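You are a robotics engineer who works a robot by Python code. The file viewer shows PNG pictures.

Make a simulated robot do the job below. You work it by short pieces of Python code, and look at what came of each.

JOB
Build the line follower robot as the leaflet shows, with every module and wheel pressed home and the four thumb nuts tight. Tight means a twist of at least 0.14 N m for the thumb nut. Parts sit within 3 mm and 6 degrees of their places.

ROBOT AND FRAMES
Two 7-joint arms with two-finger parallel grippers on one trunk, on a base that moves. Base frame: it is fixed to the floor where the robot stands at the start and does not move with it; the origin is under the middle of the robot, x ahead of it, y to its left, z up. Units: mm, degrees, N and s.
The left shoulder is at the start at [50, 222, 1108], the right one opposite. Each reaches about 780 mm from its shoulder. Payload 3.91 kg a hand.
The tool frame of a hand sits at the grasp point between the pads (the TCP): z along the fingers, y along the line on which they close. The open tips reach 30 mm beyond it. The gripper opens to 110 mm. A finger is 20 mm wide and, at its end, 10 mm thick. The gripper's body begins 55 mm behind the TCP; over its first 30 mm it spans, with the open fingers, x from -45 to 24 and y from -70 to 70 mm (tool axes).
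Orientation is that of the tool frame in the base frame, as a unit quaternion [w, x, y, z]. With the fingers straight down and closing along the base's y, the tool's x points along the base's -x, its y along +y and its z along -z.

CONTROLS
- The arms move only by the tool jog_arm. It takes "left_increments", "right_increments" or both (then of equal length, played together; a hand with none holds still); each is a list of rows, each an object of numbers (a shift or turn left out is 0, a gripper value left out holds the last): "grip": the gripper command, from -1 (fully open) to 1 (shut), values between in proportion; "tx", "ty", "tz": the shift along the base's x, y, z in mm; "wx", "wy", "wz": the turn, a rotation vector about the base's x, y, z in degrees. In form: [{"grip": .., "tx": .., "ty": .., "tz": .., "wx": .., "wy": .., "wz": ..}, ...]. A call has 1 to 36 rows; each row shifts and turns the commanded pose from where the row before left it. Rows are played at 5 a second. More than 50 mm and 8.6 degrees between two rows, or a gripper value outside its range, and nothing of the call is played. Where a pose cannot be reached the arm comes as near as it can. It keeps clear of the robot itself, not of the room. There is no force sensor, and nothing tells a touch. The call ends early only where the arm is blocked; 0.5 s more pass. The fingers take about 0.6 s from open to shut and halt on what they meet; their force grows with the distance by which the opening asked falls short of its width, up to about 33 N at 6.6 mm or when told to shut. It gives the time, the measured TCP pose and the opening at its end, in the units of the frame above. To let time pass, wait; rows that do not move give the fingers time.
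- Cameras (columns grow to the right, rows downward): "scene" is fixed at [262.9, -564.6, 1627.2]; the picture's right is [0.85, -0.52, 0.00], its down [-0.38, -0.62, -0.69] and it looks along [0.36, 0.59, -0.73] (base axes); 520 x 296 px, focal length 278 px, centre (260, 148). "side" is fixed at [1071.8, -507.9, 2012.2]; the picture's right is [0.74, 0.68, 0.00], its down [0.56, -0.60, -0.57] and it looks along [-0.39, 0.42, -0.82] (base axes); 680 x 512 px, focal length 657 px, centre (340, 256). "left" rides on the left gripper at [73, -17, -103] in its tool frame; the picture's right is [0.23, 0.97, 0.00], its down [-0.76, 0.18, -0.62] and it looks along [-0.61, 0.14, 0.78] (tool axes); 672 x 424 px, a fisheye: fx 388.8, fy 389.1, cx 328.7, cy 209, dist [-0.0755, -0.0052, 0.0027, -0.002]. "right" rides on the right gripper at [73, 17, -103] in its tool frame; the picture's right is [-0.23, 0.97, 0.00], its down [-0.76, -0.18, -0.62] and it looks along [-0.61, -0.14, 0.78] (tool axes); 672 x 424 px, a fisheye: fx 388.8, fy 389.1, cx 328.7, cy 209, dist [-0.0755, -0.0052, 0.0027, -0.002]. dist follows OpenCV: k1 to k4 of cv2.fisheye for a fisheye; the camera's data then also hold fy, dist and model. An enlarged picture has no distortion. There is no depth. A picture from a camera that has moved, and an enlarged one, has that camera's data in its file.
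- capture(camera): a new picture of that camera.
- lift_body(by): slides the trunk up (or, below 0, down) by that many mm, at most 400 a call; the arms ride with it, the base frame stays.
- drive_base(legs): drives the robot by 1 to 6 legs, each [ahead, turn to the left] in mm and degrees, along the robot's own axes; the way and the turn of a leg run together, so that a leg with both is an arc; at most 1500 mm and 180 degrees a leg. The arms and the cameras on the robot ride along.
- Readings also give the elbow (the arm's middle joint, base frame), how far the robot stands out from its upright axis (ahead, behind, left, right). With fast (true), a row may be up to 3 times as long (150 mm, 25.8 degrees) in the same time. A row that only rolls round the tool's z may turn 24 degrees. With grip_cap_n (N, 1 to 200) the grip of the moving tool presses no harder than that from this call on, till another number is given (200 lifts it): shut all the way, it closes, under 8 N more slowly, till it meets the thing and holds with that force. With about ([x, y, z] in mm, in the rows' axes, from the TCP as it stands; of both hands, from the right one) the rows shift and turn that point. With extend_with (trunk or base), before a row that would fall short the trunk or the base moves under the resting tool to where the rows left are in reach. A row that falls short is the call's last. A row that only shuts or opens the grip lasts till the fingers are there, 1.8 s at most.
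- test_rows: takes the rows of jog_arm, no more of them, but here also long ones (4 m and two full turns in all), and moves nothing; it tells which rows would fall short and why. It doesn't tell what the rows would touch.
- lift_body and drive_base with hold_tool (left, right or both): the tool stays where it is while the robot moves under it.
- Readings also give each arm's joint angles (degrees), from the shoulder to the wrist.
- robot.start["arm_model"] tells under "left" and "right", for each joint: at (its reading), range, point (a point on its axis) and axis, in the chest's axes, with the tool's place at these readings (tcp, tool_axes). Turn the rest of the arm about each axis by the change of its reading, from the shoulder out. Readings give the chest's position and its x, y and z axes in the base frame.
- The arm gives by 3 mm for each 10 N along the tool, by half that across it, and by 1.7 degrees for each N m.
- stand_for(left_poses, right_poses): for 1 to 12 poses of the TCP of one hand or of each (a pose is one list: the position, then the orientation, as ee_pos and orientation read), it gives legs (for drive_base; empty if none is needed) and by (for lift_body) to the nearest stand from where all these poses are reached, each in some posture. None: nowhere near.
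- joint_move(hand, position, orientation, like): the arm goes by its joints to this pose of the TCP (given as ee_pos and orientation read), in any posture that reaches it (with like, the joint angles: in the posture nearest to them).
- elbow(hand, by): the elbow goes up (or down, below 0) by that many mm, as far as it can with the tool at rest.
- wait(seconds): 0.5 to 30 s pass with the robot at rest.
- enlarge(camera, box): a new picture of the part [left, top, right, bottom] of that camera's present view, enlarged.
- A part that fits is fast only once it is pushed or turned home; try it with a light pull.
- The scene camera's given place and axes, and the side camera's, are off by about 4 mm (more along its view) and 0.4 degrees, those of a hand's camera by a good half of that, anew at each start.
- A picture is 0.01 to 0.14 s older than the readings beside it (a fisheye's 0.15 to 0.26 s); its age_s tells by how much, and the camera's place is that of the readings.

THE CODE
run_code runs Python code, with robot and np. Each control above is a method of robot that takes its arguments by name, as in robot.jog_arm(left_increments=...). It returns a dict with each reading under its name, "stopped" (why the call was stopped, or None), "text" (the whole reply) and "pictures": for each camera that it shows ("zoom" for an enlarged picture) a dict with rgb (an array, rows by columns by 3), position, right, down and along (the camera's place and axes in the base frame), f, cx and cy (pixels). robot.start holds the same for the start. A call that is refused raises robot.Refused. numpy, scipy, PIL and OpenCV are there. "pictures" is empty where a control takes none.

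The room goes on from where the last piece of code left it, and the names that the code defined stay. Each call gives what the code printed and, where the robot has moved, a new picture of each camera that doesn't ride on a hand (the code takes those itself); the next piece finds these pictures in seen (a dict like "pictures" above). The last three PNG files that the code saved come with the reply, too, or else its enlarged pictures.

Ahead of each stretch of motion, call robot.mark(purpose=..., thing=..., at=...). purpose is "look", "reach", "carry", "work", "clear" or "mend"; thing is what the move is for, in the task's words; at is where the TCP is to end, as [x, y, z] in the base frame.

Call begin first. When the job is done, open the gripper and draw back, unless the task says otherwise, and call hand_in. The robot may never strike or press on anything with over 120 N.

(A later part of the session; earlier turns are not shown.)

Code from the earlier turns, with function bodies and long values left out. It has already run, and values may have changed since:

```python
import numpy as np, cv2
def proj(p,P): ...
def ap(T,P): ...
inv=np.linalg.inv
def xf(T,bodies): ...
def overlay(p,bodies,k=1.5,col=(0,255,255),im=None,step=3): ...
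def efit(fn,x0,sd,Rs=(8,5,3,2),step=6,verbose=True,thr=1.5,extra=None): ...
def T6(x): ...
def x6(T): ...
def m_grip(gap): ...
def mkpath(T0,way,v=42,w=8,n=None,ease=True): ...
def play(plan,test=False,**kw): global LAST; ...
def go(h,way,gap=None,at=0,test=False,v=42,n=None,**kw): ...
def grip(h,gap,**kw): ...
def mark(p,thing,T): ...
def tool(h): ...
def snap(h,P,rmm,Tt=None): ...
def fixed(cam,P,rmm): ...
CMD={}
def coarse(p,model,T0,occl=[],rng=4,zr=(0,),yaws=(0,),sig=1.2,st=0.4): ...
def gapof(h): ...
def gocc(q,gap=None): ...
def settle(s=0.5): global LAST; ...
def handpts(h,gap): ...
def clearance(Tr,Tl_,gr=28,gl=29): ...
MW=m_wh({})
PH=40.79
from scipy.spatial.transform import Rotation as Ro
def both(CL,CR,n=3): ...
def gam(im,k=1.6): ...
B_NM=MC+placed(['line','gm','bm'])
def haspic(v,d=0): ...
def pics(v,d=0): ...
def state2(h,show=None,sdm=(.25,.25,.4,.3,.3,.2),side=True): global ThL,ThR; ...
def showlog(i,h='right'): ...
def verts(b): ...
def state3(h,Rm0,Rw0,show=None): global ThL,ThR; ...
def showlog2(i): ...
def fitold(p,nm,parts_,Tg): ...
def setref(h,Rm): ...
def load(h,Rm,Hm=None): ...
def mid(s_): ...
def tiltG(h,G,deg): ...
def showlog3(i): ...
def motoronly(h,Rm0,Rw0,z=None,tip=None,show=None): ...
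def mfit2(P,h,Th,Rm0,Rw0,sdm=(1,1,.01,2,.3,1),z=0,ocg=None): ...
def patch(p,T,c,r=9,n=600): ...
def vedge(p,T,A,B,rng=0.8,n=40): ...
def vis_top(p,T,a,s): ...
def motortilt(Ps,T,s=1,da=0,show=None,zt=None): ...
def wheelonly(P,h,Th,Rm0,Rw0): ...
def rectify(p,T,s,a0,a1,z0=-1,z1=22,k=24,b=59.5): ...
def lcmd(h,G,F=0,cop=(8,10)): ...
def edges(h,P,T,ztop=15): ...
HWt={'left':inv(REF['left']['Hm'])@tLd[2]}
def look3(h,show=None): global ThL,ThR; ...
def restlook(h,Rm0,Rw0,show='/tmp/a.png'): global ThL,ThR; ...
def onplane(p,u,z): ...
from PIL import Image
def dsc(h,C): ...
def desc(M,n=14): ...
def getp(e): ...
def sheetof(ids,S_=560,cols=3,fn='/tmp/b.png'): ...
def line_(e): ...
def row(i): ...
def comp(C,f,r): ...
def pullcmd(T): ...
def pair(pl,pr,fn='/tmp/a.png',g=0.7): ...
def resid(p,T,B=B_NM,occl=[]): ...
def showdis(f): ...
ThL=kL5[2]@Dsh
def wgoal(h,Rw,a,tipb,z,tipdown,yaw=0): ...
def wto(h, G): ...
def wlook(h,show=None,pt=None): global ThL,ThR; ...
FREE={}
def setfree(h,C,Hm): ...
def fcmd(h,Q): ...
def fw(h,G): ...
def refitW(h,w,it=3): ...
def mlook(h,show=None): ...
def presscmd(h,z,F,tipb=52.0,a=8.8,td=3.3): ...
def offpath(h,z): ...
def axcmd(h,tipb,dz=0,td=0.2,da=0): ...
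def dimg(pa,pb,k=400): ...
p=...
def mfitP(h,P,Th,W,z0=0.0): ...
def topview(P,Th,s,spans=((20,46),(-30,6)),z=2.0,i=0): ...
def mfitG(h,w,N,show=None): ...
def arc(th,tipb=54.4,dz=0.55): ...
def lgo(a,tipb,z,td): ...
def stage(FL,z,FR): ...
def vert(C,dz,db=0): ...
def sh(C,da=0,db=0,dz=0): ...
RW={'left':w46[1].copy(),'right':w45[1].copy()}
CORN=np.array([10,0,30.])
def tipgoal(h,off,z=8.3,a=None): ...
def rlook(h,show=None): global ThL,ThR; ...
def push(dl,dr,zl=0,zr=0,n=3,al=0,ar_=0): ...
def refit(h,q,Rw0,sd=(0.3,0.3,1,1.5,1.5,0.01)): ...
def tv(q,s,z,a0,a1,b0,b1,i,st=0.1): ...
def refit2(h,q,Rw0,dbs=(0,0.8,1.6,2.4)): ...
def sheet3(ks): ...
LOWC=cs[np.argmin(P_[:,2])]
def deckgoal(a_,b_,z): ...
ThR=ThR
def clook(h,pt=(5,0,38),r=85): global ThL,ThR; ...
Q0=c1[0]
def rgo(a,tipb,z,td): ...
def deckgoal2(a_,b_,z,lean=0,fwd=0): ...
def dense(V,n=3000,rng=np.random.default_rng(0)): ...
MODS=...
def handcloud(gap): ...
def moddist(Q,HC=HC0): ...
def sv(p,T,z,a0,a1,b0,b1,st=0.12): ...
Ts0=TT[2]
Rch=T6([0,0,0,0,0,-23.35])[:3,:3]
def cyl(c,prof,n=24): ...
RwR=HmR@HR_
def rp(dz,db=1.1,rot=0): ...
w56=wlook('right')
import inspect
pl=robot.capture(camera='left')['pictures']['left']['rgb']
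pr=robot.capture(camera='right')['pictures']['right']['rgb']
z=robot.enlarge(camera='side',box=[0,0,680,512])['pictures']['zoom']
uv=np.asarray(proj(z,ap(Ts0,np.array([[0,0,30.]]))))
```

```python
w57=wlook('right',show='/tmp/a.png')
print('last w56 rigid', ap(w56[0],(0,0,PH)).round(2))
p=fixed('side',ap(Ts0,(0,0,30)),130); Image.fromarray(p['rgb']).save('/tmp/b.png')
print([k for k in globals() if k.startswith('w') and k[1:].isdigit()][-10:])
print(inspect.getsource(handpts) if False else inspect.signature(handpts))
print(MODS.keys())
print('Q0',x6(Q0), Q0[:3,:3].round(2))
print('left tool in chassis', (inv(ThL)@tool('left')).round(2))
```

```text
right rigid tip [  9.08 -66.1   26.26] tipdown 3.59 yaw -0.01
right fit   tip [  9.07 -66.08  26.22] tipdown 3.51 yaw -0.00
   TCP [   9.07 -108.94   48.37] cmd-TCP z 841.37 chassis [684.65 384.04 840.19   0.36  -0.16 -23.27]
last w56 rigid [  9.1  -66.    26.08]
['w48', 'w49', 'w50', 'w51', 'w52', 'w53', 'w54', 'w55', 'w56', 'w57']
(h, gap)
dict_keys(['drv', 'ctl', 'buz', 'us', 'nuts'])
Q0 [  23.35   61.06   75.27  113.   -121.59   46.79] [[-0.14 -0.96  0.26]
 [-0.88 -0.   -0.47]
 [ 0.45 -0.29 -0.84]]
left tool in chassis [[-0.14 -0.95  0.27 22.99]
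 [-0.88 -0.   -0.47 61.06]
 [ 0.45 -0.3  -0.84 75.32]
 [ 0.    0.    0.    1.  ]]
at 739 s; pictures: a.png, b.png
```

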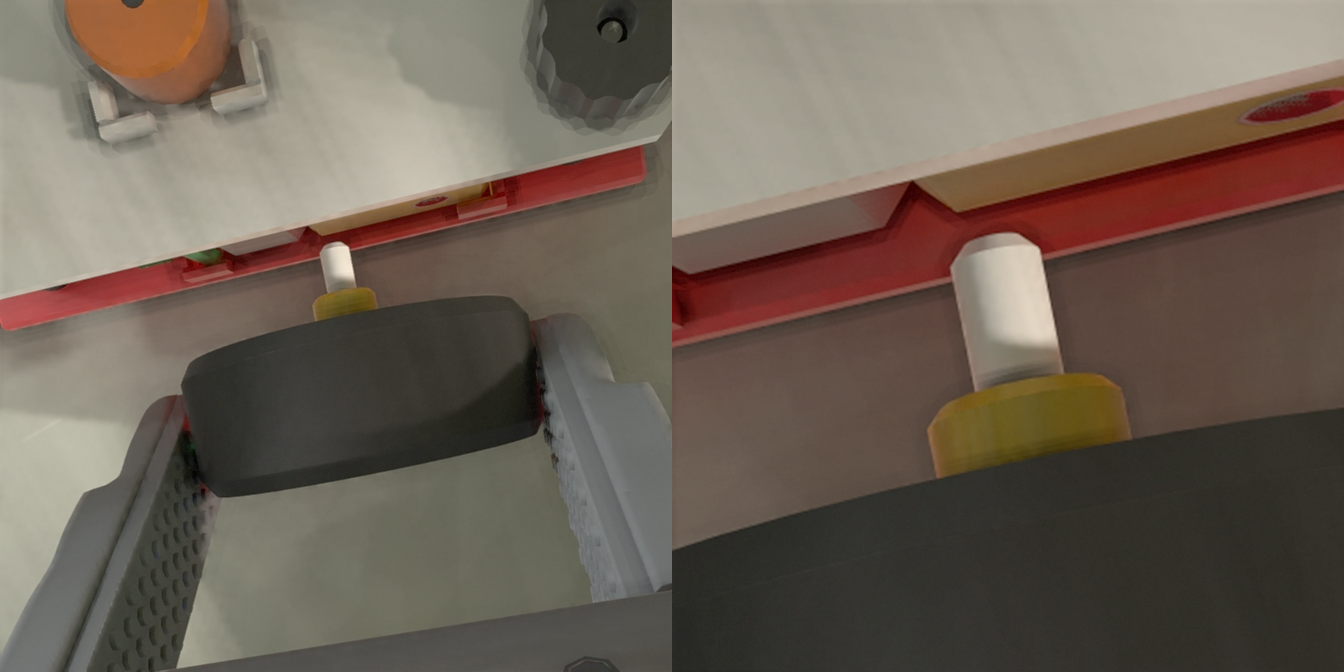

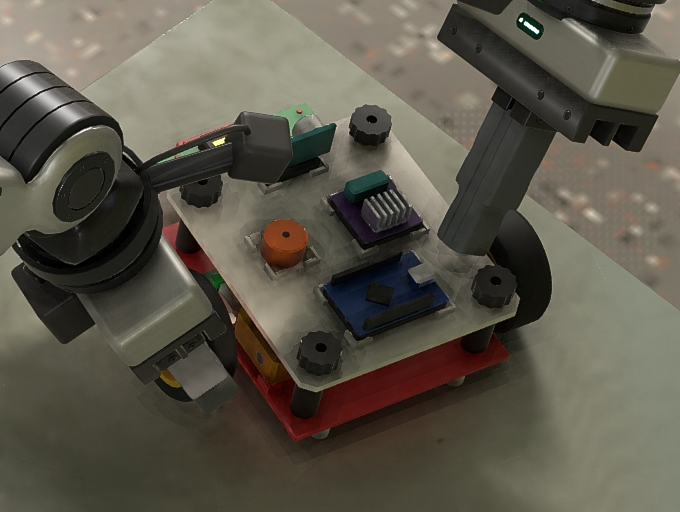

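```python
setfree('right',CMD['right'],inv(w56[3])@tool('right')); RwR=w56[0].copy()
Gin=wgoal('right',RwR,28.15,52.3,12.05,0.8); Qin=Gin@inv(HWt['right'])
Qtip=Qin.copy(); Qtip[:3,3]+=np.array([28.2,-90,11])-ap(Qin,CORN)
print(Qin.round(2),Qtip[:3,3])
NUT=np.array([58,-50,0.])
def nutgoal(yaw,lean,zlow=41.0,off=0):
    # hand comes from azimuth: yaw 0 = from the left (+b); positive yaw = from rear-left
    z=np.array([0,-np.sin(np.radians(lean)),-np.cos(np.radians(lean))]); y=np.array([-1.,0,0]); x=np.cross(y,z)
    R_=Ro.from_euler('z',-yaw,degrees=True).as_matrix()@np.stack([x,y,z],1)
    Q=np.eye(4); Q[:3,:3]=R_
    low=R_@np.array([-10,0,30.]); c=R_@np.array([-4+off,0,26.])
    Q[:3,3]=[NUT[0]-c[0],NUT[1]-c[1],zlow-low[2]]
    return Q
HC32=handcloud(32)
for yaw in (-40,-20,0,20,40):
    for lean in (25,32,38,44):
        Q=nutgoal(yaw,lean)
        print(yaw,lean,Q[:3,3].round(0),'clr in %.0f tip %.0f'%(clearance(Qin,Q,73,32),clearance(Qtip,Q,0,32)),moddist(Q,HC32))
```

```text
[[  0.     1.     0.    28.13]
 [  0.86  -0.     0.5  -96.17]
 [  0.5    0.    -0.86  32.05]
 [  0.     0.     0.     1.  ]] [  28.05 -113.76   31.87]
-40 25 [ 53. -44.  72.] clr in 0 tip 4 {'drv': 46.6, 'ctl': 11.6, 'buz': 33.3, 'us': 59.5, 'nuts': 4.4}
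-40 32 [ 51. -42.  72.] clr in 1 tip 11 {'drv': 36.9, 'ctl': 9.2, 'buz': 30.4, 'us': 51.0, 'nuts': 4.4}
-40 38 [ 50. -40.  71.] clr in 8 tip 23 {'drv': 28.4, 'ctl': 7.1, 'buz': 27.3, 'us': 43.4, 'nuts': 4.4}
-40 44 [ 48. -38.  70.] clr in 18 tip 30 {'drv': 19.7, 'ctl': 5.0, 'buz': 24.0, 'us': 35.1, 'nuts': 4.4}
-20 25 [ 55. -43.  72.] clr in 1 tip 2 {'drv': 45.8, 'ctl': 17.4, 'buz': 26.5, 'us': 59.3, 'nuts': 4.4}
-20 32 [ 54. -40.  72.] clr in 1 tip 9 {'drv': 36.6, 'ctl': 15.5, 'buz': 24.6, 'us': 52.9, 'nuts': 4.4}
-20 38 [ 54. -38.  71.] clr in 8 tip 23 {'drv': 28.4, 'ctl': 13.9, 'buz': 23.0, 'us': 47.1, 'nuts': 4.4}
-20 44 [ 53. -36.  70.] clr in 21 tip 35 {'drv': 19.7, 'ctl': 12.6, 'buz': 21.3, 'us': 41.2, 'nuts': 4.4}
0 25 [ 58. -43.  72.] clr in 1 tip 1 {'drv': 47.7, 'ctl': 14.5, 'buz': 26.6, 'us': 69.3, 'nuts': 4.4}
0 32 [ 58. -40.  72.] clr in 2 tip 10 {'drv': 45.0, 'ctl': 12.1, 'buz': 25.8, 'us': 65.3, 'nuts': 4.5}
0 38 [ 58. -37.  71.] clr in 10 tip 25 {'drv': 40.8, 'ctl': 10.0, 'buz': 25.2, 'us': 61.8, 'nuts': 4.4}
0 44 [ 58. -35.  70.] clr in 24 tip 39 {'drv': 34.0, 'ctl': 7.9, 'buz': 24.7, 'us': 58.3, 'nuts': 4.4}
20 25 [ 61. -43.  72.] clr in 0 tip 1 {'drv': 43.5, 'ctl': 8.1, 'buz': 32.1, 'us': 80.5, 'nuts': 4.4}
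20 32 [ 62. -40.  72.] clr in 1 tip 5 {'drv': 42.0, 'ctl': 7.6, 'buz': 32.1, 'us': 80.8, 'nuts': 4.4}
20 38 [ 62. -38.  71.] clr in 5 tip 20 {'drv': 40.9, 'ctl': 7.0, 'buz': 32.1, 'us': 81.2, 'nuts': 4.4}
20 44 [ 63. -36.  70.] clr in 19 tip 34 {'drv': 39.8, 'ctl': 6.0, 'buz': 32.1, 'us': 81.6, 'nuts': 4.4}
40 25 [ 63. -44.  72.] clr in 1 tip 1 {'drv': 46.4, 'ctl': 2.4, 'buz': 28.6, 'us': 81.7, 'nuts': 4.4}
40 32 [ 65. -42.  72.] clr in 1 tip 2 {'drv': 46.0, 'ctl': 2.3, 'buz': 28.7, 'us': 82.0, 'nuts': 4.4}
40 38 [ 66. -40.  71.] clr in 1 tip 10 {'drv': 45.7, 'ctl': 1.9, 'buz': 28.9, 'us': 82.3, 'nuts': 4.4}
40 44 [ 68. -38.  70.] clr in 13 tip 25 {'drv': 45.4, 'ctl': 1.7, 'buz': 29.3, 'us': 82.7, 'nuts': 4.4}
at 739 s; pictures: none, as the robot has not moved
```

```python
HmL=inv(ThL)@tool('left'); print(x6(HmL)); print('FREE left', FREE['left'][0][:3,3].round(2), FREE['left'][1][:3,3].round(2), 'CMD',CMD['left'][:3,3].round(2))
c10=clook('left')
setfree('left',CMD['left'],c10[0])
for yaw,lean in ((-20,44),(-10,44),(0,44),(-10,42)):
    Q=nutgoal(yaw,lean); P_=ap(Q,HC32)
    for b0,b1 in ((-20,20),(20,62),(62,100)):
        m=(P_[:,1]>b0)&(P_[:,1]<b1); print('  b',b0,b1,'min z %.1f'%P_[m,2].min(),end='')
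    print()
    up=Q.copy(); up[2,3]+=16
    r=go('left',[fcmd('left',up),fcmd('left',Q)],test=True)
    print(yaw,lean,(r['text'] if isinstance(r,dict) else r))
```

```text
[  22.99   61.06   75.32  112.79 -121.74   47.27]
FREE left [730.17 428.86 913.87] [22.87 60.78 73.38] CMD [730.17 428.86 915.47]
left chassis [685.53 381.49 840.13   0.09  -0.07 -23.45] low corner [22.82 55.81 42.6 ] cmd-TCP z 840.13
  b -20 20 min z 57.6  b 20 62 min z 77.8  b 62 100 min z 105.3
6 rows: every row is in reach
-20 44 every row is in reach
  b -20 20 min z 63.0  b 20 62 min z 77.8  b 62 100 min z 104.8
5 rows: every row is in reach
-10 44 every row is in reach
  b -20 20 min z 67.6  b 20 62 min z 77.8  b 62 100 min z 105.3
5 rows: left hand would fall short: row 4, 5 (row 4: the arm is stretched; short by 6.0 mm and 5.0 degrees; no clear posture reaches the last pose from here; it does with the base 100.0 mm ahead and 0.0 to the left; it does with the tool turned by [-9.0, -20.0, 21.0] degrees about the base axes; with extend_with the robot looks for a place from which the rows are in reach)
0 44 left hand would fall short: row 4, 5 (row 4: the arm is stretched; short by 6.0 mm and 5.0 degrees; no clear posture reaches the last pose from here; it does with the base 100.0 mm ahead and 0.0 to the left; it does with the tool turned by [-9.0, -20.0, 21.0] degrees about the base axes; with extend_with the robot looks for a place from which the rows are in reach)
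  b -20 20 min z 63.9  b 20 62 min z 80.7  b 62 100 min z 109.1
5 rows: every row is in reach
-10 42 every row is in reach
at 739 s; pictures: scene, side, 3035_zoom.png
```

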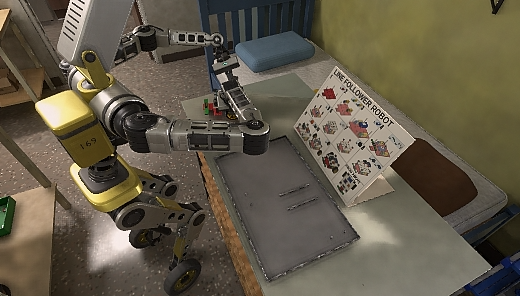

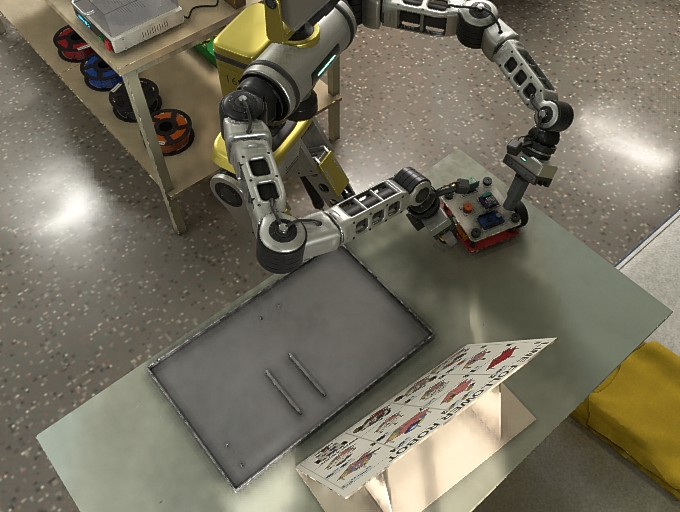

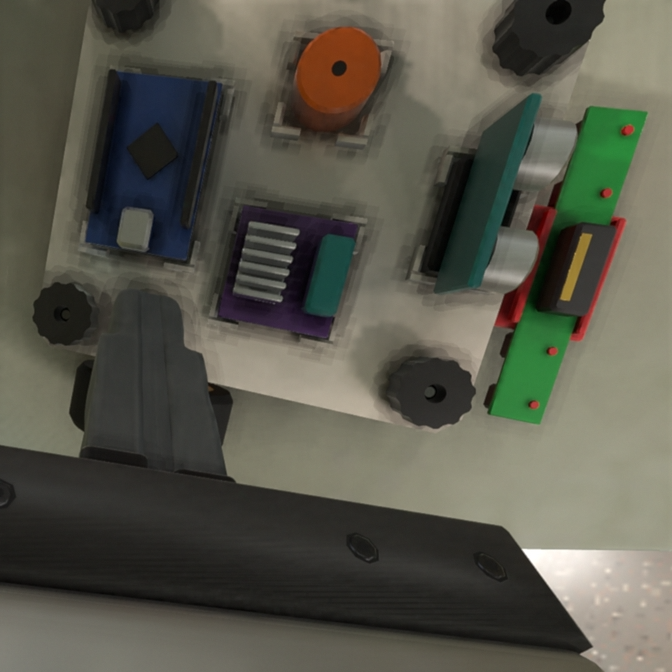

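```python
G1=rgo(22,65.5,17,1.5); G2=rgo(28.15,61.2,12.7,0.8)
mark('mend','right wheel',G2)
go('right',[G1,G2],n=5); settle()
w58=wlook('right',show='/tmp/a.png')
```

```text
t=740.0 right cmd [668.95 275.26 874.51] psi -113.9 off [-0.6  0.9 -0.3] [-0.4 -0.2  0.4] gap 63.4 J [  81   49  -93  110 -105   53   11]
right rigid tip [ 27.17 -61.    13.53] tipdown 1.22 yaw -0.09
right fit   tip [ 27.15 -60.98  13.46] tipdown 1.15 yaw -0.09
   TCP [  27.26 -104.72   33.85] cmd-TCP z 840.65 chassis [685.16 383.7  840.63   0.44  -0.17 -23.35]
at 741 s; pictures: scene, side, a.png
```

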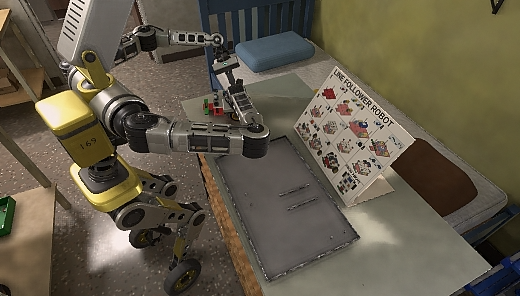

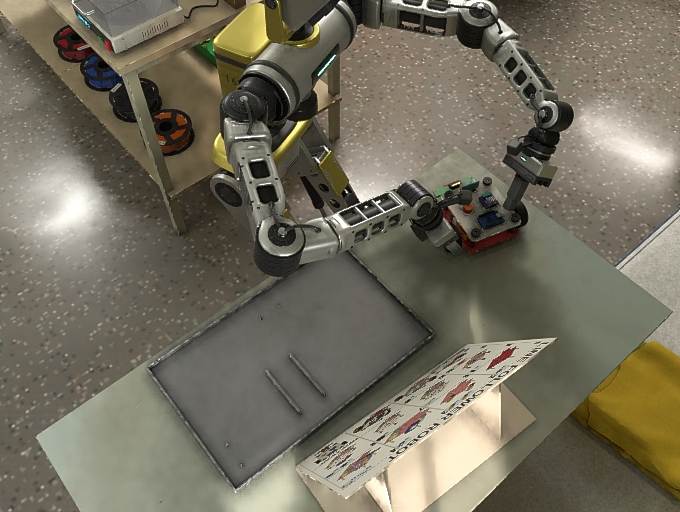

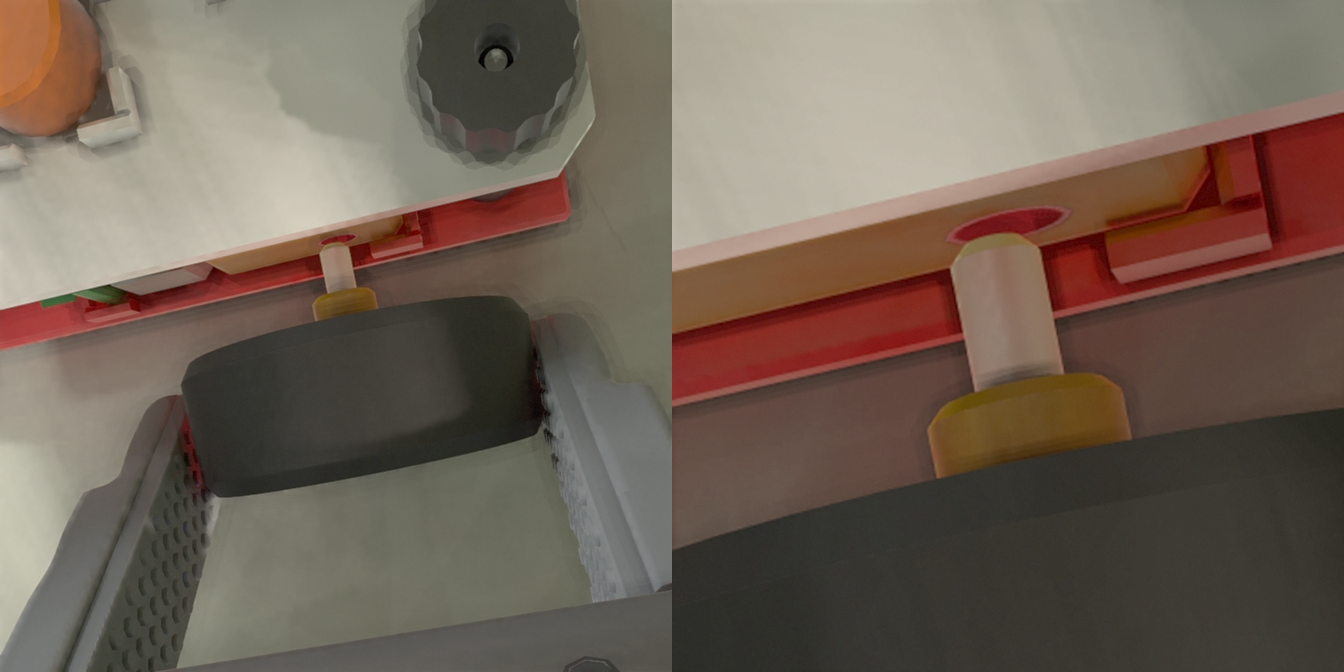

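```python
setfree('right',CMD['right'],inv(w58[3])@tool('right')); RwR=w58[0].copy()
G=rgo(28.15,60.1,12.15,1.0)
go('right',[G],n=3); settle()
w59=wlook('right',show='/tmp/a.png')
```

```text
t=741.5 right cmd [670.11 275.66 872.96] psi -114.0 off [-0.1  1.1 -0.2] [-0.4 -0.2  0.6] gap 63.4 J [  81   49  -93  110 -105   52   11]
right rigid tip [ 28.2  -60.22  12.55] tipdown 0.75 yaw -0.13
right fit   tip [ 28.19 -60.2   12.5 ] tipdown 0.67 yaw -0.13
   TCP [  28.31 -104.11   32.51] cmd-TCP z 840.45 chassis [685.56 383.47 840.13   0.24  -0.16 -23.43]
at 742 s; pictures: scene, side, a.png
```

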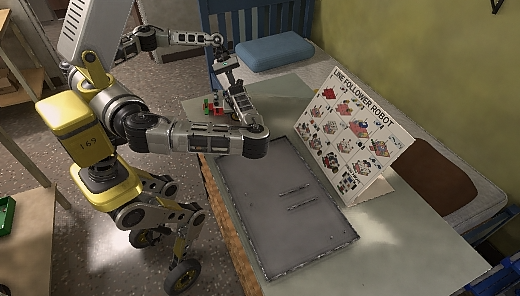

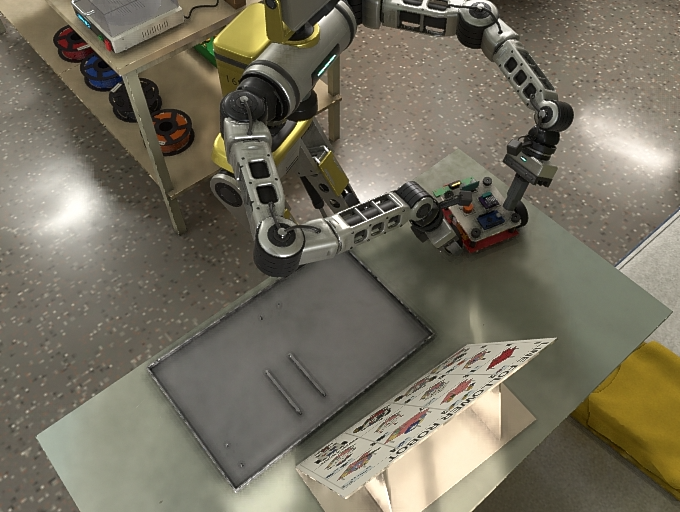

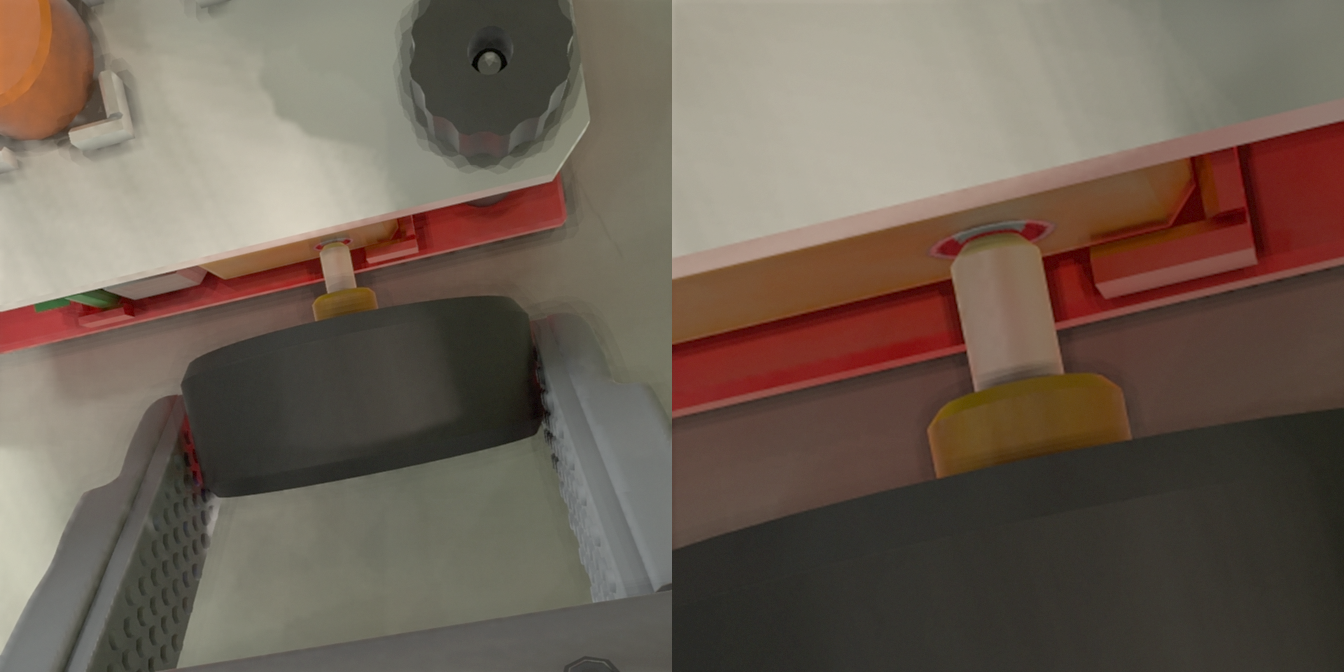

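```python
setfree('right',CMD['right'],inv(w59[3])@tool('right')); RwR=w59[0].copy()
Ga=rgo(28.15,59.6,12.1,1.0); Gb=rgo(28.15,56.8,12.1,1.0)
mark('work','right wheel',Gb)
play({'right':(mkpath(CMD['right'],[Ga],n=2)+mkpath(Ga,[Gb],n=4),{})}); settle()
w60=wlook('right',show='/tmp/a.png')
```

```text
t=743.4 right cmd [671.36 278.94 872.7 ] psi -114.2 off [-0.8  0.7 -1. ] [-0.3 -0.2  0.2] gap 63.4 J [  81   48  -93  109 -105   53   12]
right rigid tip [ 28.73 -57.66  11.9 ] tipdown 0.71 yaw 0.17
right fit   tip [ 28.71 -57.64  11.85] tipdown 0.63 yaw 0.18
   TCP [  28.65 -101.56   31.83] cmd-TCP z 840.87 chassis [685.84 383.88 839.9    0.13  -0.21 -23.57]
at 744 s; pictures: scene, side, a.png
```

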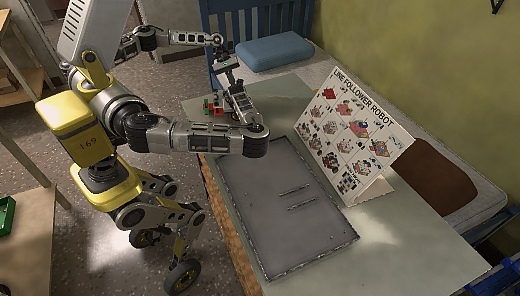

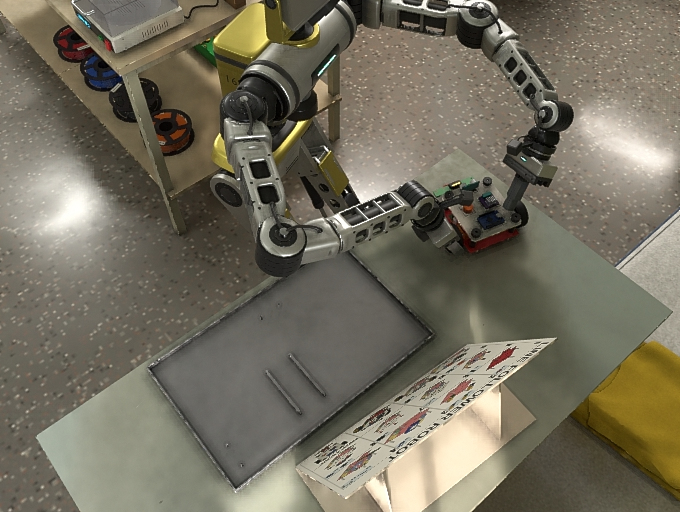

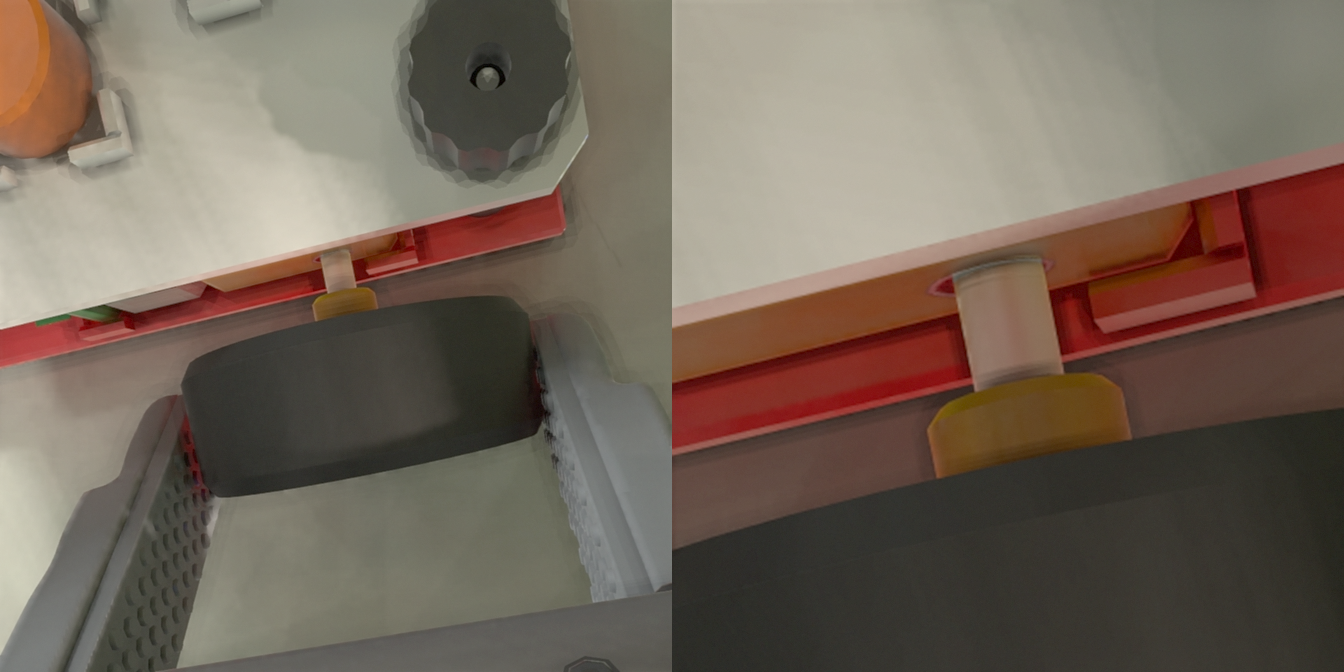

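```python
c11=clook('left')
Ga=sh(CMD['right'],-0.6,0,0.1); Gb=sh(Ga,0,2.0,0)
play({'right':(mkpath(CMD['right'],[Ga],n=2)+mkpath(Ga,[Gb],n=3),{})}); settle()
w61=wlook('right',show='/tmp/a.png'); c12=clook('left')
```

```text
left chassis [685.7  381.62 840.21   0.07  -0.07 -23.33] low corner [22.81 55.39 42.54] cmd-TCP z 840.18
 t=745.2 right cmd [671.6  281.01 872.8 ] psi -114.2 off [ 0.2 -0.  -0.8] [-0.2 -0.4  0.4] gap 63.4 J [  81   48  -93  109 -105   53   12]
right rigid tip [ 28.18 -55.3   11.87] tipdown 0.73 yaw 0.10
right fit   tip [ 28.17 -55.27  11.82] tipdown 0.64 yaw 0.11
   TCP [ 28.18 -99.19  31.82] cmd-TCP z 840.98 chassis [685.96 383.45 840.64   0.33  -0.34 -23.51]
left chassis [685.84 381.74 840.18   0.07  -0.07 -23.26] low corner [22.82 55.37 42.47] cmd-TCP z 840.25
at 746 s; pictures: scene, side, a.png
```

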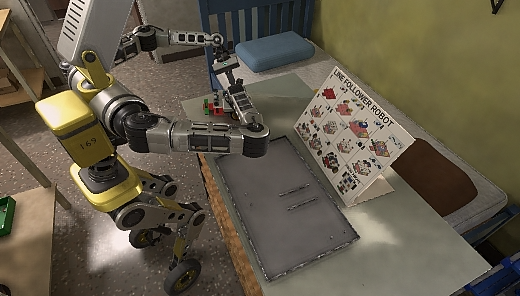

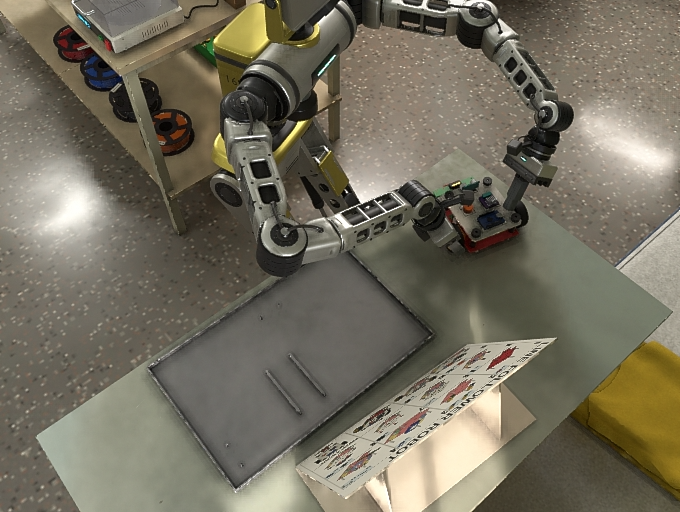

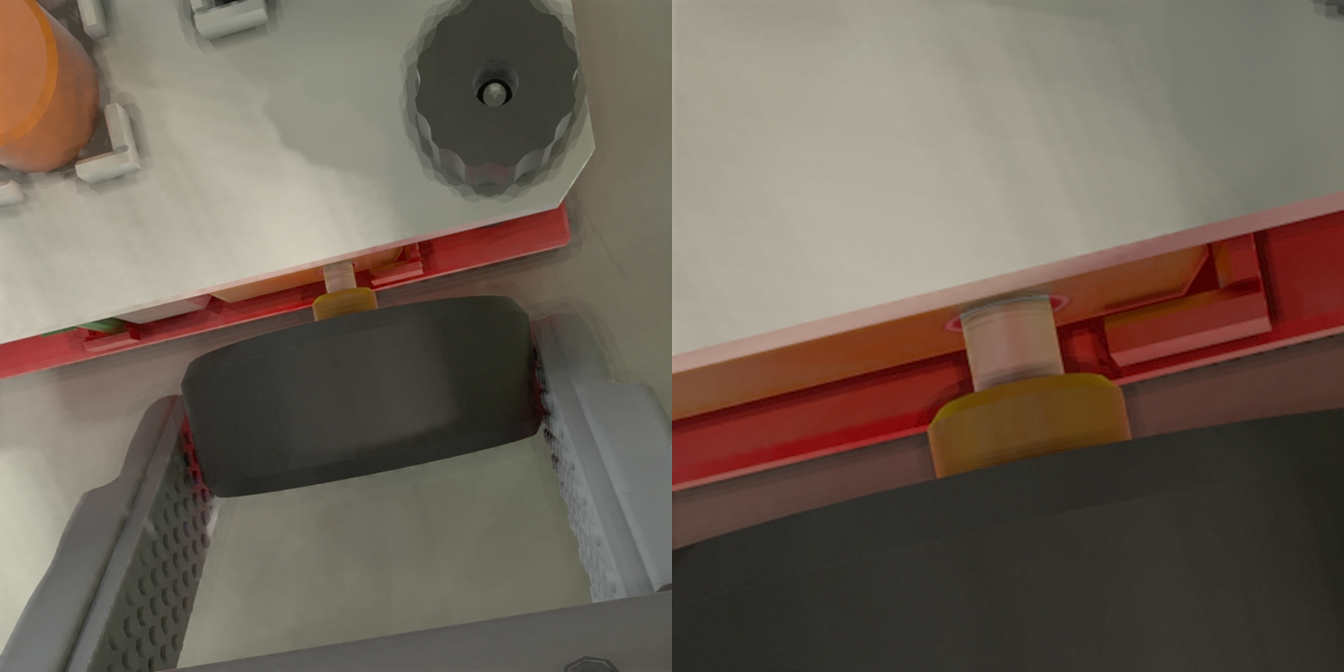

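```python
grip('right',0,grip_cap_n=3)
go('right',[sh(CMD['right'],0,2.4,0)],n=3); settle()
w62=wlook('right',show='/tmp/a.png'); c13=clook('left')
Image.fromarray(np.vstack([topview(w[2],w[3],-1,((20,46),(-30,6)),z=0.5,i=0)[:130] for w in (w59,w60,w61,w62)])).save('/tmp/b.png')
```

```text
t=746.2 right cmd [671.6  281.01 872.8 ] psi -114.2 off [ 0.3  0.1 -0.8] [-0.2 -0.4  0.4] gap 63.9 J [  81   48  -93  109 -105   53   12]
 t=746.9 right cmd [672.55 283.21 872.8 ] psi -114.2 off [ 1.  -0.3 -0.3] [-0.2 -0.3  0.4] gap 64.3 J [  81   48  -93  109 -105   53   12]
right rigid tip [ 28.37 -53.56  12.1 ] tipdown 0.88 yaw 0.24
right fit   tip [ 28.36 -53.53  12.04] tipdown 0.79 yaw 0.26
   TCP [ 28.26 -97.4   32.16] cmd-TCP z 840.64 chassis [686.15 384.31 839.96   0.43  -0.32 -23.39]
left chassis [685.84 381.72 840.16   0.07  -0.06 -23.26] low corner [22.8  55.33 42.54] cmd-TCP z 840.18
at 747 s; pictures: scene, side, a.png, b.png
```

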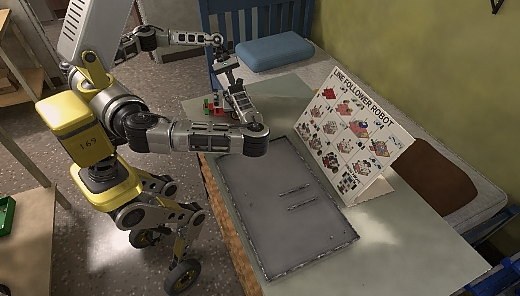

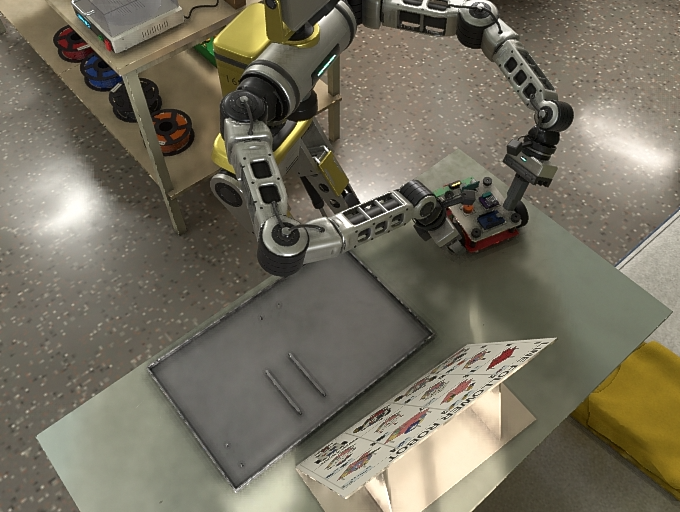

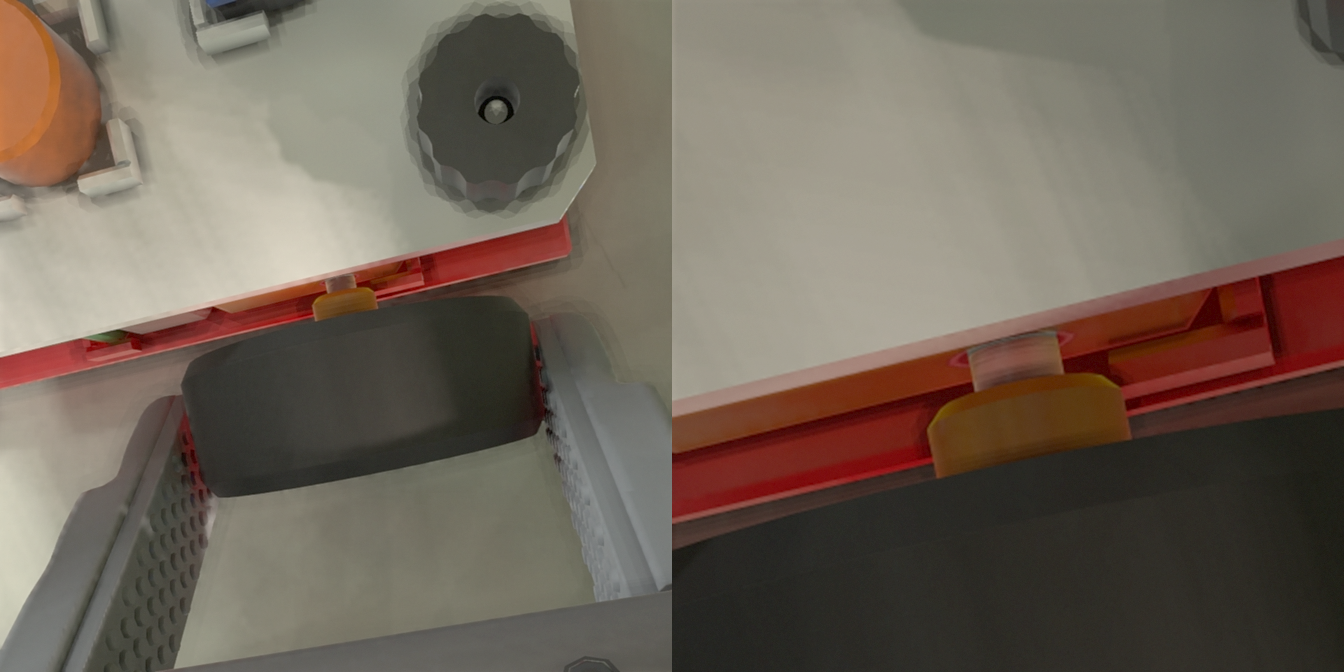

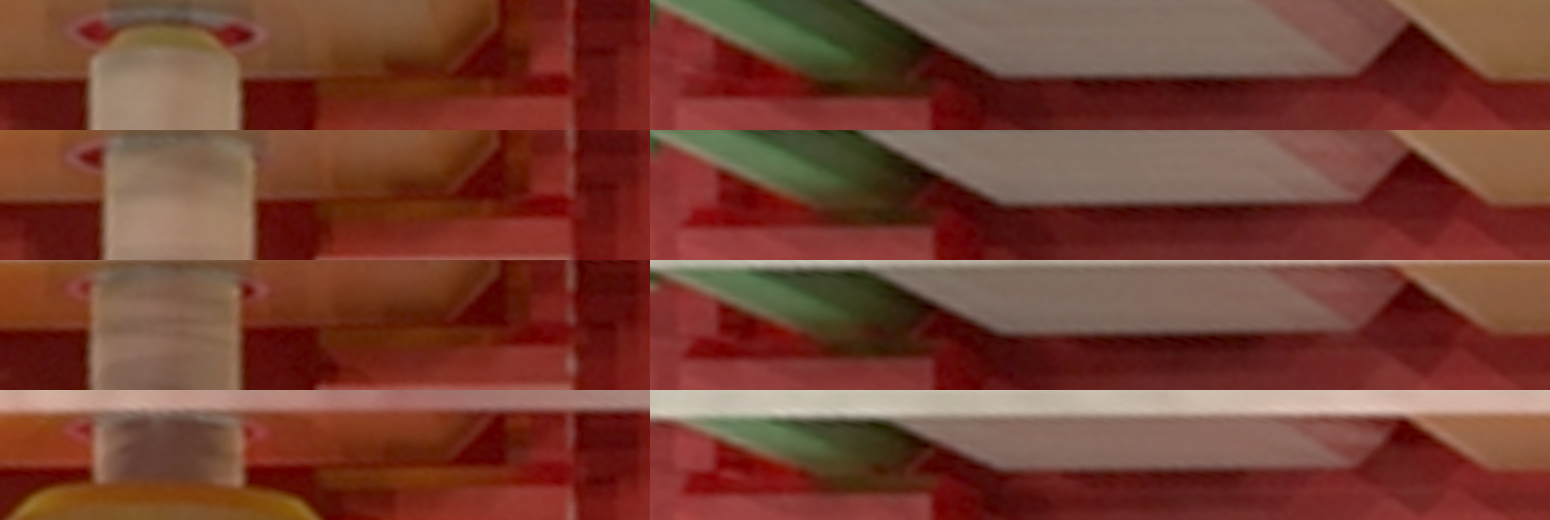

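```python
RW['right']=w62[1].copy()
HmR=inv(w62[3])@tool('right'); setfree('right',CMD['right'],HmR); setfree('left',CMD['left'],c13[0])
Qn=nutgoal(-20,44); Qh=Qn.copy(); Qh[:3,3]+=np.array([-2,6,15])
Q1=c13[0].copy(); Q1[:3,3]+=np.array([3,-6,18])
Qm=nutgoal(-12,38); Qm[:3,3]=[42,5,98]
pathL=mkpath(c13[0],[Q1,Qm,Qh],n=10)
Rb=HmR.copy(); Rb[1,3]-=27
pathR=mkpath(HmR,[Rb],n=5)+[Rb]*5
for Ql,Qr in zip(pathL,pathR): print(Ql[:3,3].round(0),moddist(Ql,HC32),'clr %.0f'%clearance(Qr,Ql,73,32))
print(ap(Rb,CORN).round(1),ap(RW['right'],(0,0,0)).round(1))
```

```text
[24. 58. 86.] {'drv': 1.2, 'ctl': 17.8, 'buz': 55.6, 'us': 51.7, 'nuts': 10.7} clr 83
[27. 52. 94.] {'drv': 5.8, 'ctl': 19.8, 'buz': 51.4, 'us': 54.2, 'nuts': 18.1} clr 88
[30. 43. 96.] {'drv': 7.2, 'ctl': 16.9, 'buz': 44.5, 'us': 56.6, 'nuts': 18.8} clr 90
[33. 35. 97.] {'drv': 9.0, 'ctl': 13.2, 'buz': 38.8, 'us': 58.3, 'nuts': 21.3} clr 92
[36. 25. 98.] {'drv': 11.3, 'ctl': 11.4, 'buz': 34.9, 'us': 58.8, 'nuts': 27.0} clr 91
[39. 14. 98.] {'drv': 19.1, 'ctl': 12.7, 'buz': 31.5, 'us': 61.3, 'nuts': 35.0} clr 87
[43.  3. 98.] {'drv': 30.1, 'ctl': 13.9, 'buz': 26.9, 'us': 64.5, 'nuts': 35.6} clr 82
[ 46. -12.  93.] {'drv': 38.0, 'ctl': 12.3, 'buz': 25.2, 'us': 59.4, 'nuts': 24.2} clr 72
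[ 49. -24.  87.] {'drv': 38.5, 'ctl': 16.0, 'buz': 28.1, 'us': 53.5, 'nuts': 12.6} clr 63
[ 51. -30.  85.] {'drv': 34.5, 'ctl': 17.6, 'buz': 27.2, 'us': 50.8, 'nuts': 8.1} clr 58
[  28.4 -100.7   11.3] [ 28.2 -94.3  12.6]
at 747 s; pictures: none, as the robot has not moved
```

```python
Q1[2,3]+=4; Qm[2,3]+=4
Rb[1,3]-=1
mark('clear','right wheel',fcmd('right',Rb))
grip('right',73)
pL=[fcmd('left',Q) for Q in mkpath(c13[0],[Q1,Qm,Qh],n=10)]
pR=[fcmd('right',Q) for Q in mkpath(HmR,[Rb],n=5)+[Rb]*5]
mark('reach','thumb nut (to hold the car for the right wheel)',pL[-1])
play({'left':(pL,{4:33}),'right':(pR,{5:0})},grip_cap_n=200); settle()
r1=rlook('right',show='/tmp/a.png')
pl=robot.capture(camera='left')['pictures']['left']['rgb']; Image.fromarray(gam(pl,1.3)).save('/tmp/b.png')
```

```text
t=748.4 right cmd [672.55 283.21 872.8 ] psi -114.2 off [ 0.4  0.2 -1.2] [-0.1 -0.3  0.4] gap 73.4 J [  81   47  -93  108 -105   53   12]
 t=750.7 left cmd [719.92 334.92 924.71] psi 86.5 off [ 1.  -0.8  1.2] [-0.2 -0.   0.4] gap 33.2 J [  89    6 -100   48  -41   67  -77]
 t=750.7 right cmd [661.46 257.51 872.8 ] psi -114.2 off [ 0.  -0.3 -0.1] [-0.1 -0.4  0.1] gap 0.1 J [  80   53  -93  113 -105   52   11]
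right wheel tip [ 28.28 -53.01  12.52] hub gap 2.48 tipdown -0.84 yaw 0.90 | motor da -0.04 out -0.02 z -0.13 roll -0.04 yaw 0.16
   corner [  27.94 -101.54   12.2 ] off face 7.75 cmd-TCP [-1.14 -0.25 -0.83] chassis [685.27 384.13 840.17   0.33  -0.11 -23.25]
at 751 s; pictures: scene, side, a.png, b.png
```

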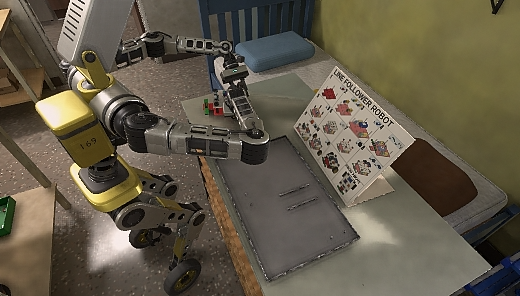

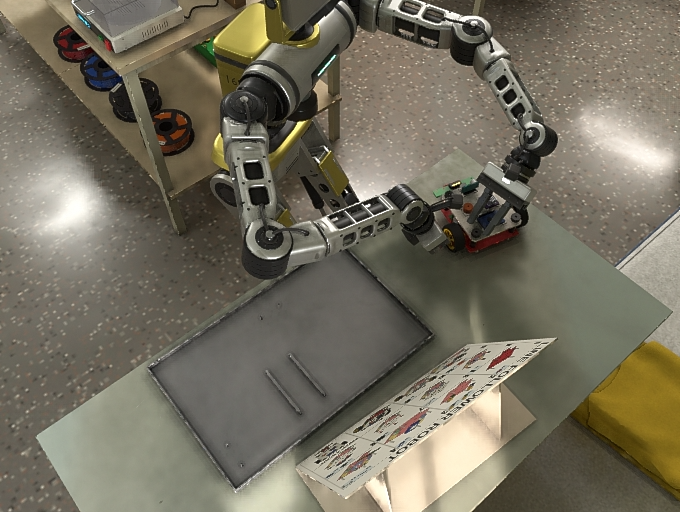

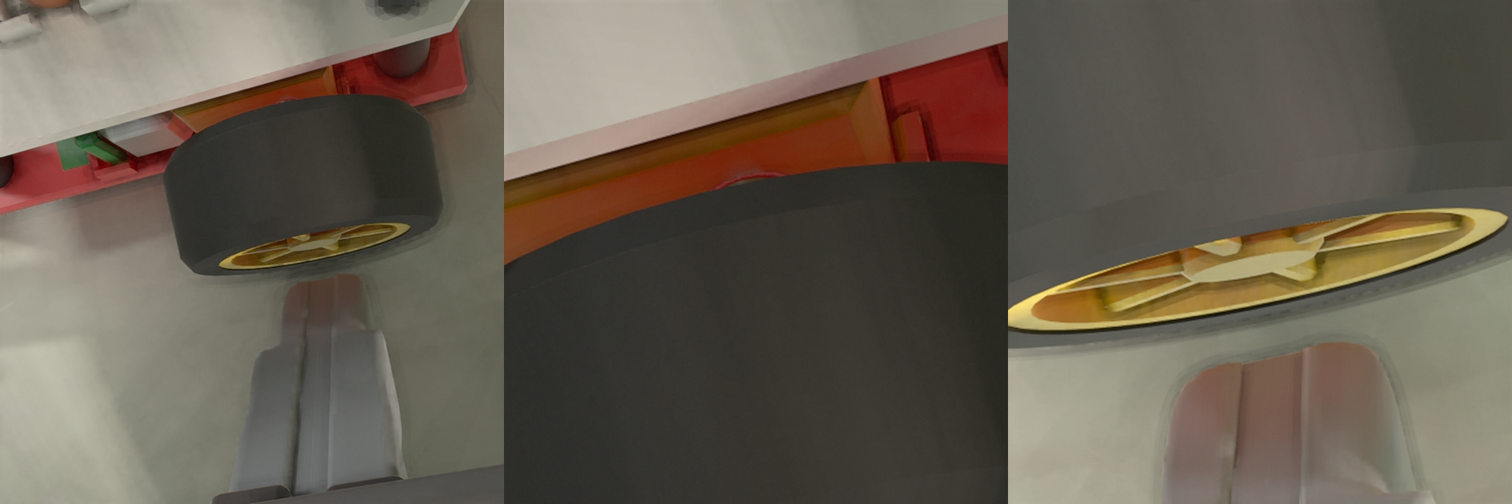

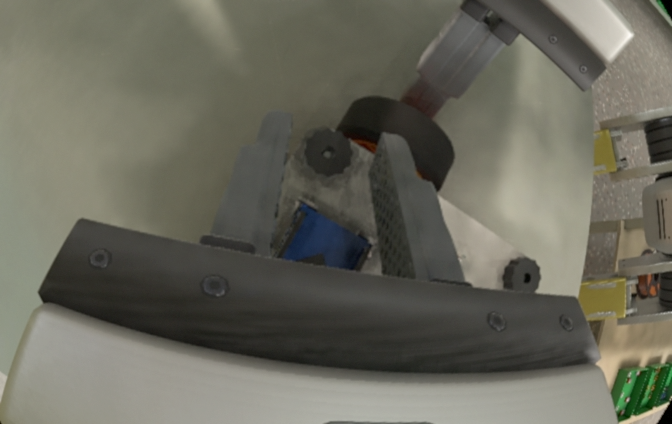

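```python
def llook(show=None):
    global ThL
    Tt=tool('left'); Th=ThL
    P=[snap('left',ap(Th,(35,-50,38)),70,Tt),snap('left',ap(Th,(58,-50,46)),26,Tt)]
    oc=gocc(P[0])+xf(Th@RW['right'],MW)+xf(tool('right'),m_grip(gapof('right')))
    Th=coarse(P[0],B_NM,Th,oc,4,(-1,0,1))
    fn=lambda x:[(p,xf(Th@T6(x),B_NM)+oc) for p in P]
    x=efit(fn,np.zeros(6),(2,2,2,0.4,0.4,0.6),Rs=(10,7,5,3,2,2),step=4,verbose=False); Th=Th@T6(x); ThL=Th
    Hm=inv(Th)@Tt; n=ap(inv(Hm),(58,-50,46.))
    print('left chassis',x6(Th),'TCP',Hm[:3,3].round(2),'low',ap(Hm,(-10,0,30)).round(2),'nut in tool',n.round(2),'cmd-TCP',(Rch.T@(CMD['left'][:3,3]-Ts0[:3,3])-Hm[:3,3]).round(2))
    if show: Image.fromarray(np.hstack([gam(p['rgb'],1.5) for p in P])).save(show)
    return Hm,P,Th,fn(x)
l1=llook('/tmp/a.png')
print(Qh[:3,3].round(2), Qn[:3,3].round(2), ap(inv(Qn),(58,-50,46.)).round(2))
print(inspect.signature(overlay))
```

```text
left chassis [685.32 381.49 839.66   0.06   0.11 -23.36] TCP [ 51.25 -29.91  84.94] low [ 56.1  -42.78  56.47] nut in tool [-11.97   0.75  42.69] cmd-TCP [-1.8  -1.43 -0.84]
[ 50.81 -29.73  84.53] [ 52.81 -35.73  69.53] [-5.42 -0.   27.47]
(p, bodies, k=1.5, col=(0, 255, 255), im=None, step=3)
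at 751 s; pictures: a.png
```

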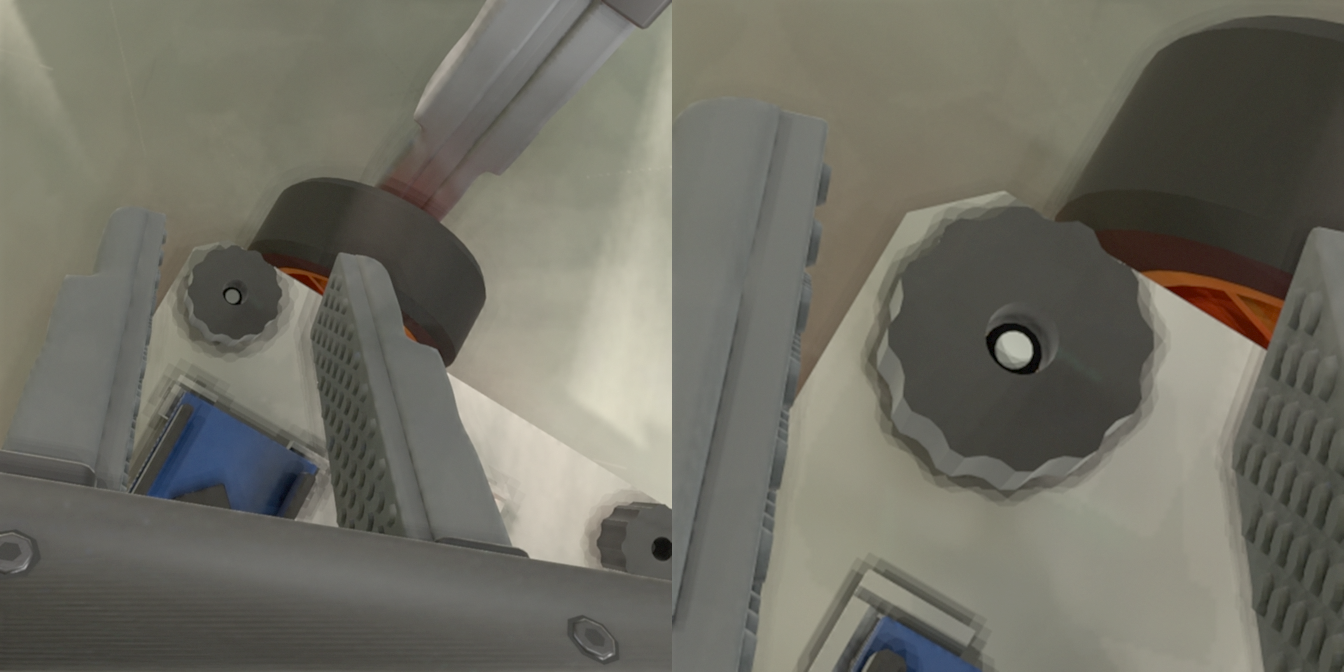

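```python
setfree('left',CMD['left'],l1[0]); setfree('right',CMD['right'],r1[1])
Qg=Qn.copy(); Qg[:3,3]+=np.array([0.5,-1.4,0])
CR=fcmd('right',tipgoal('right',3.0,z=12.0,a=28.2))
print(clearance(FREE['right'][1],Qg,0,33),moddist(Qg,HC32))
both(fcmd('left',Qg),CR,n=5)
l2=llook('/tmp/a.png'); r2=rlook('right',show='/tmp/b.png')
```

```text
42.80434845819704 {'drv': 19.8, 'ctl': 13.4, 'buz': 22.0, 'us': 41.6, 'nuts': 4.4}
 t=752.6 left cmd [718.94 327.48 909.29] psi 86.4 off [ 0.4 -1.9 -0.5] [-0.1  0.2  0.4] gap 33.2 J [  87    4 -100   47  -42   66  -78]
 t=752.6 right cmd [663.57 261.76 872.6 ] psi -114.2 off [ 1.4  0.5 -1.7] [-0.2 -0.4  0.4] gap 0.1 J [  80   52  -93  112 -105   53   11]
left chassis [685.72 380.46 839.71  -0.17  -0.02 -23.24] TCP [ 53.06 -37.91  68.54] low [ 57.58 -50.64  39.94] nut in tool [-6.14 -0.59 25.31] cmd-TCP [-1.55 -0.65  0.15]
right wheel tip [ 27.99 -52.93  11.71] hub gap 2.40 tipdown -0.46 yaw 0.75 | motor da 0.27 out 0.36 z -0.02 roll -0.87 yaw -0.19
   corner [ 28.03 -96.37  11.34] off face 2.65 cmd-TCP [-0.97 -0.67 -0.17] chassis [686.33 383.45 839.23   0.31  -0.22 -23.16]
at 753 s; pictures: scene, side, a.png, b.png
```

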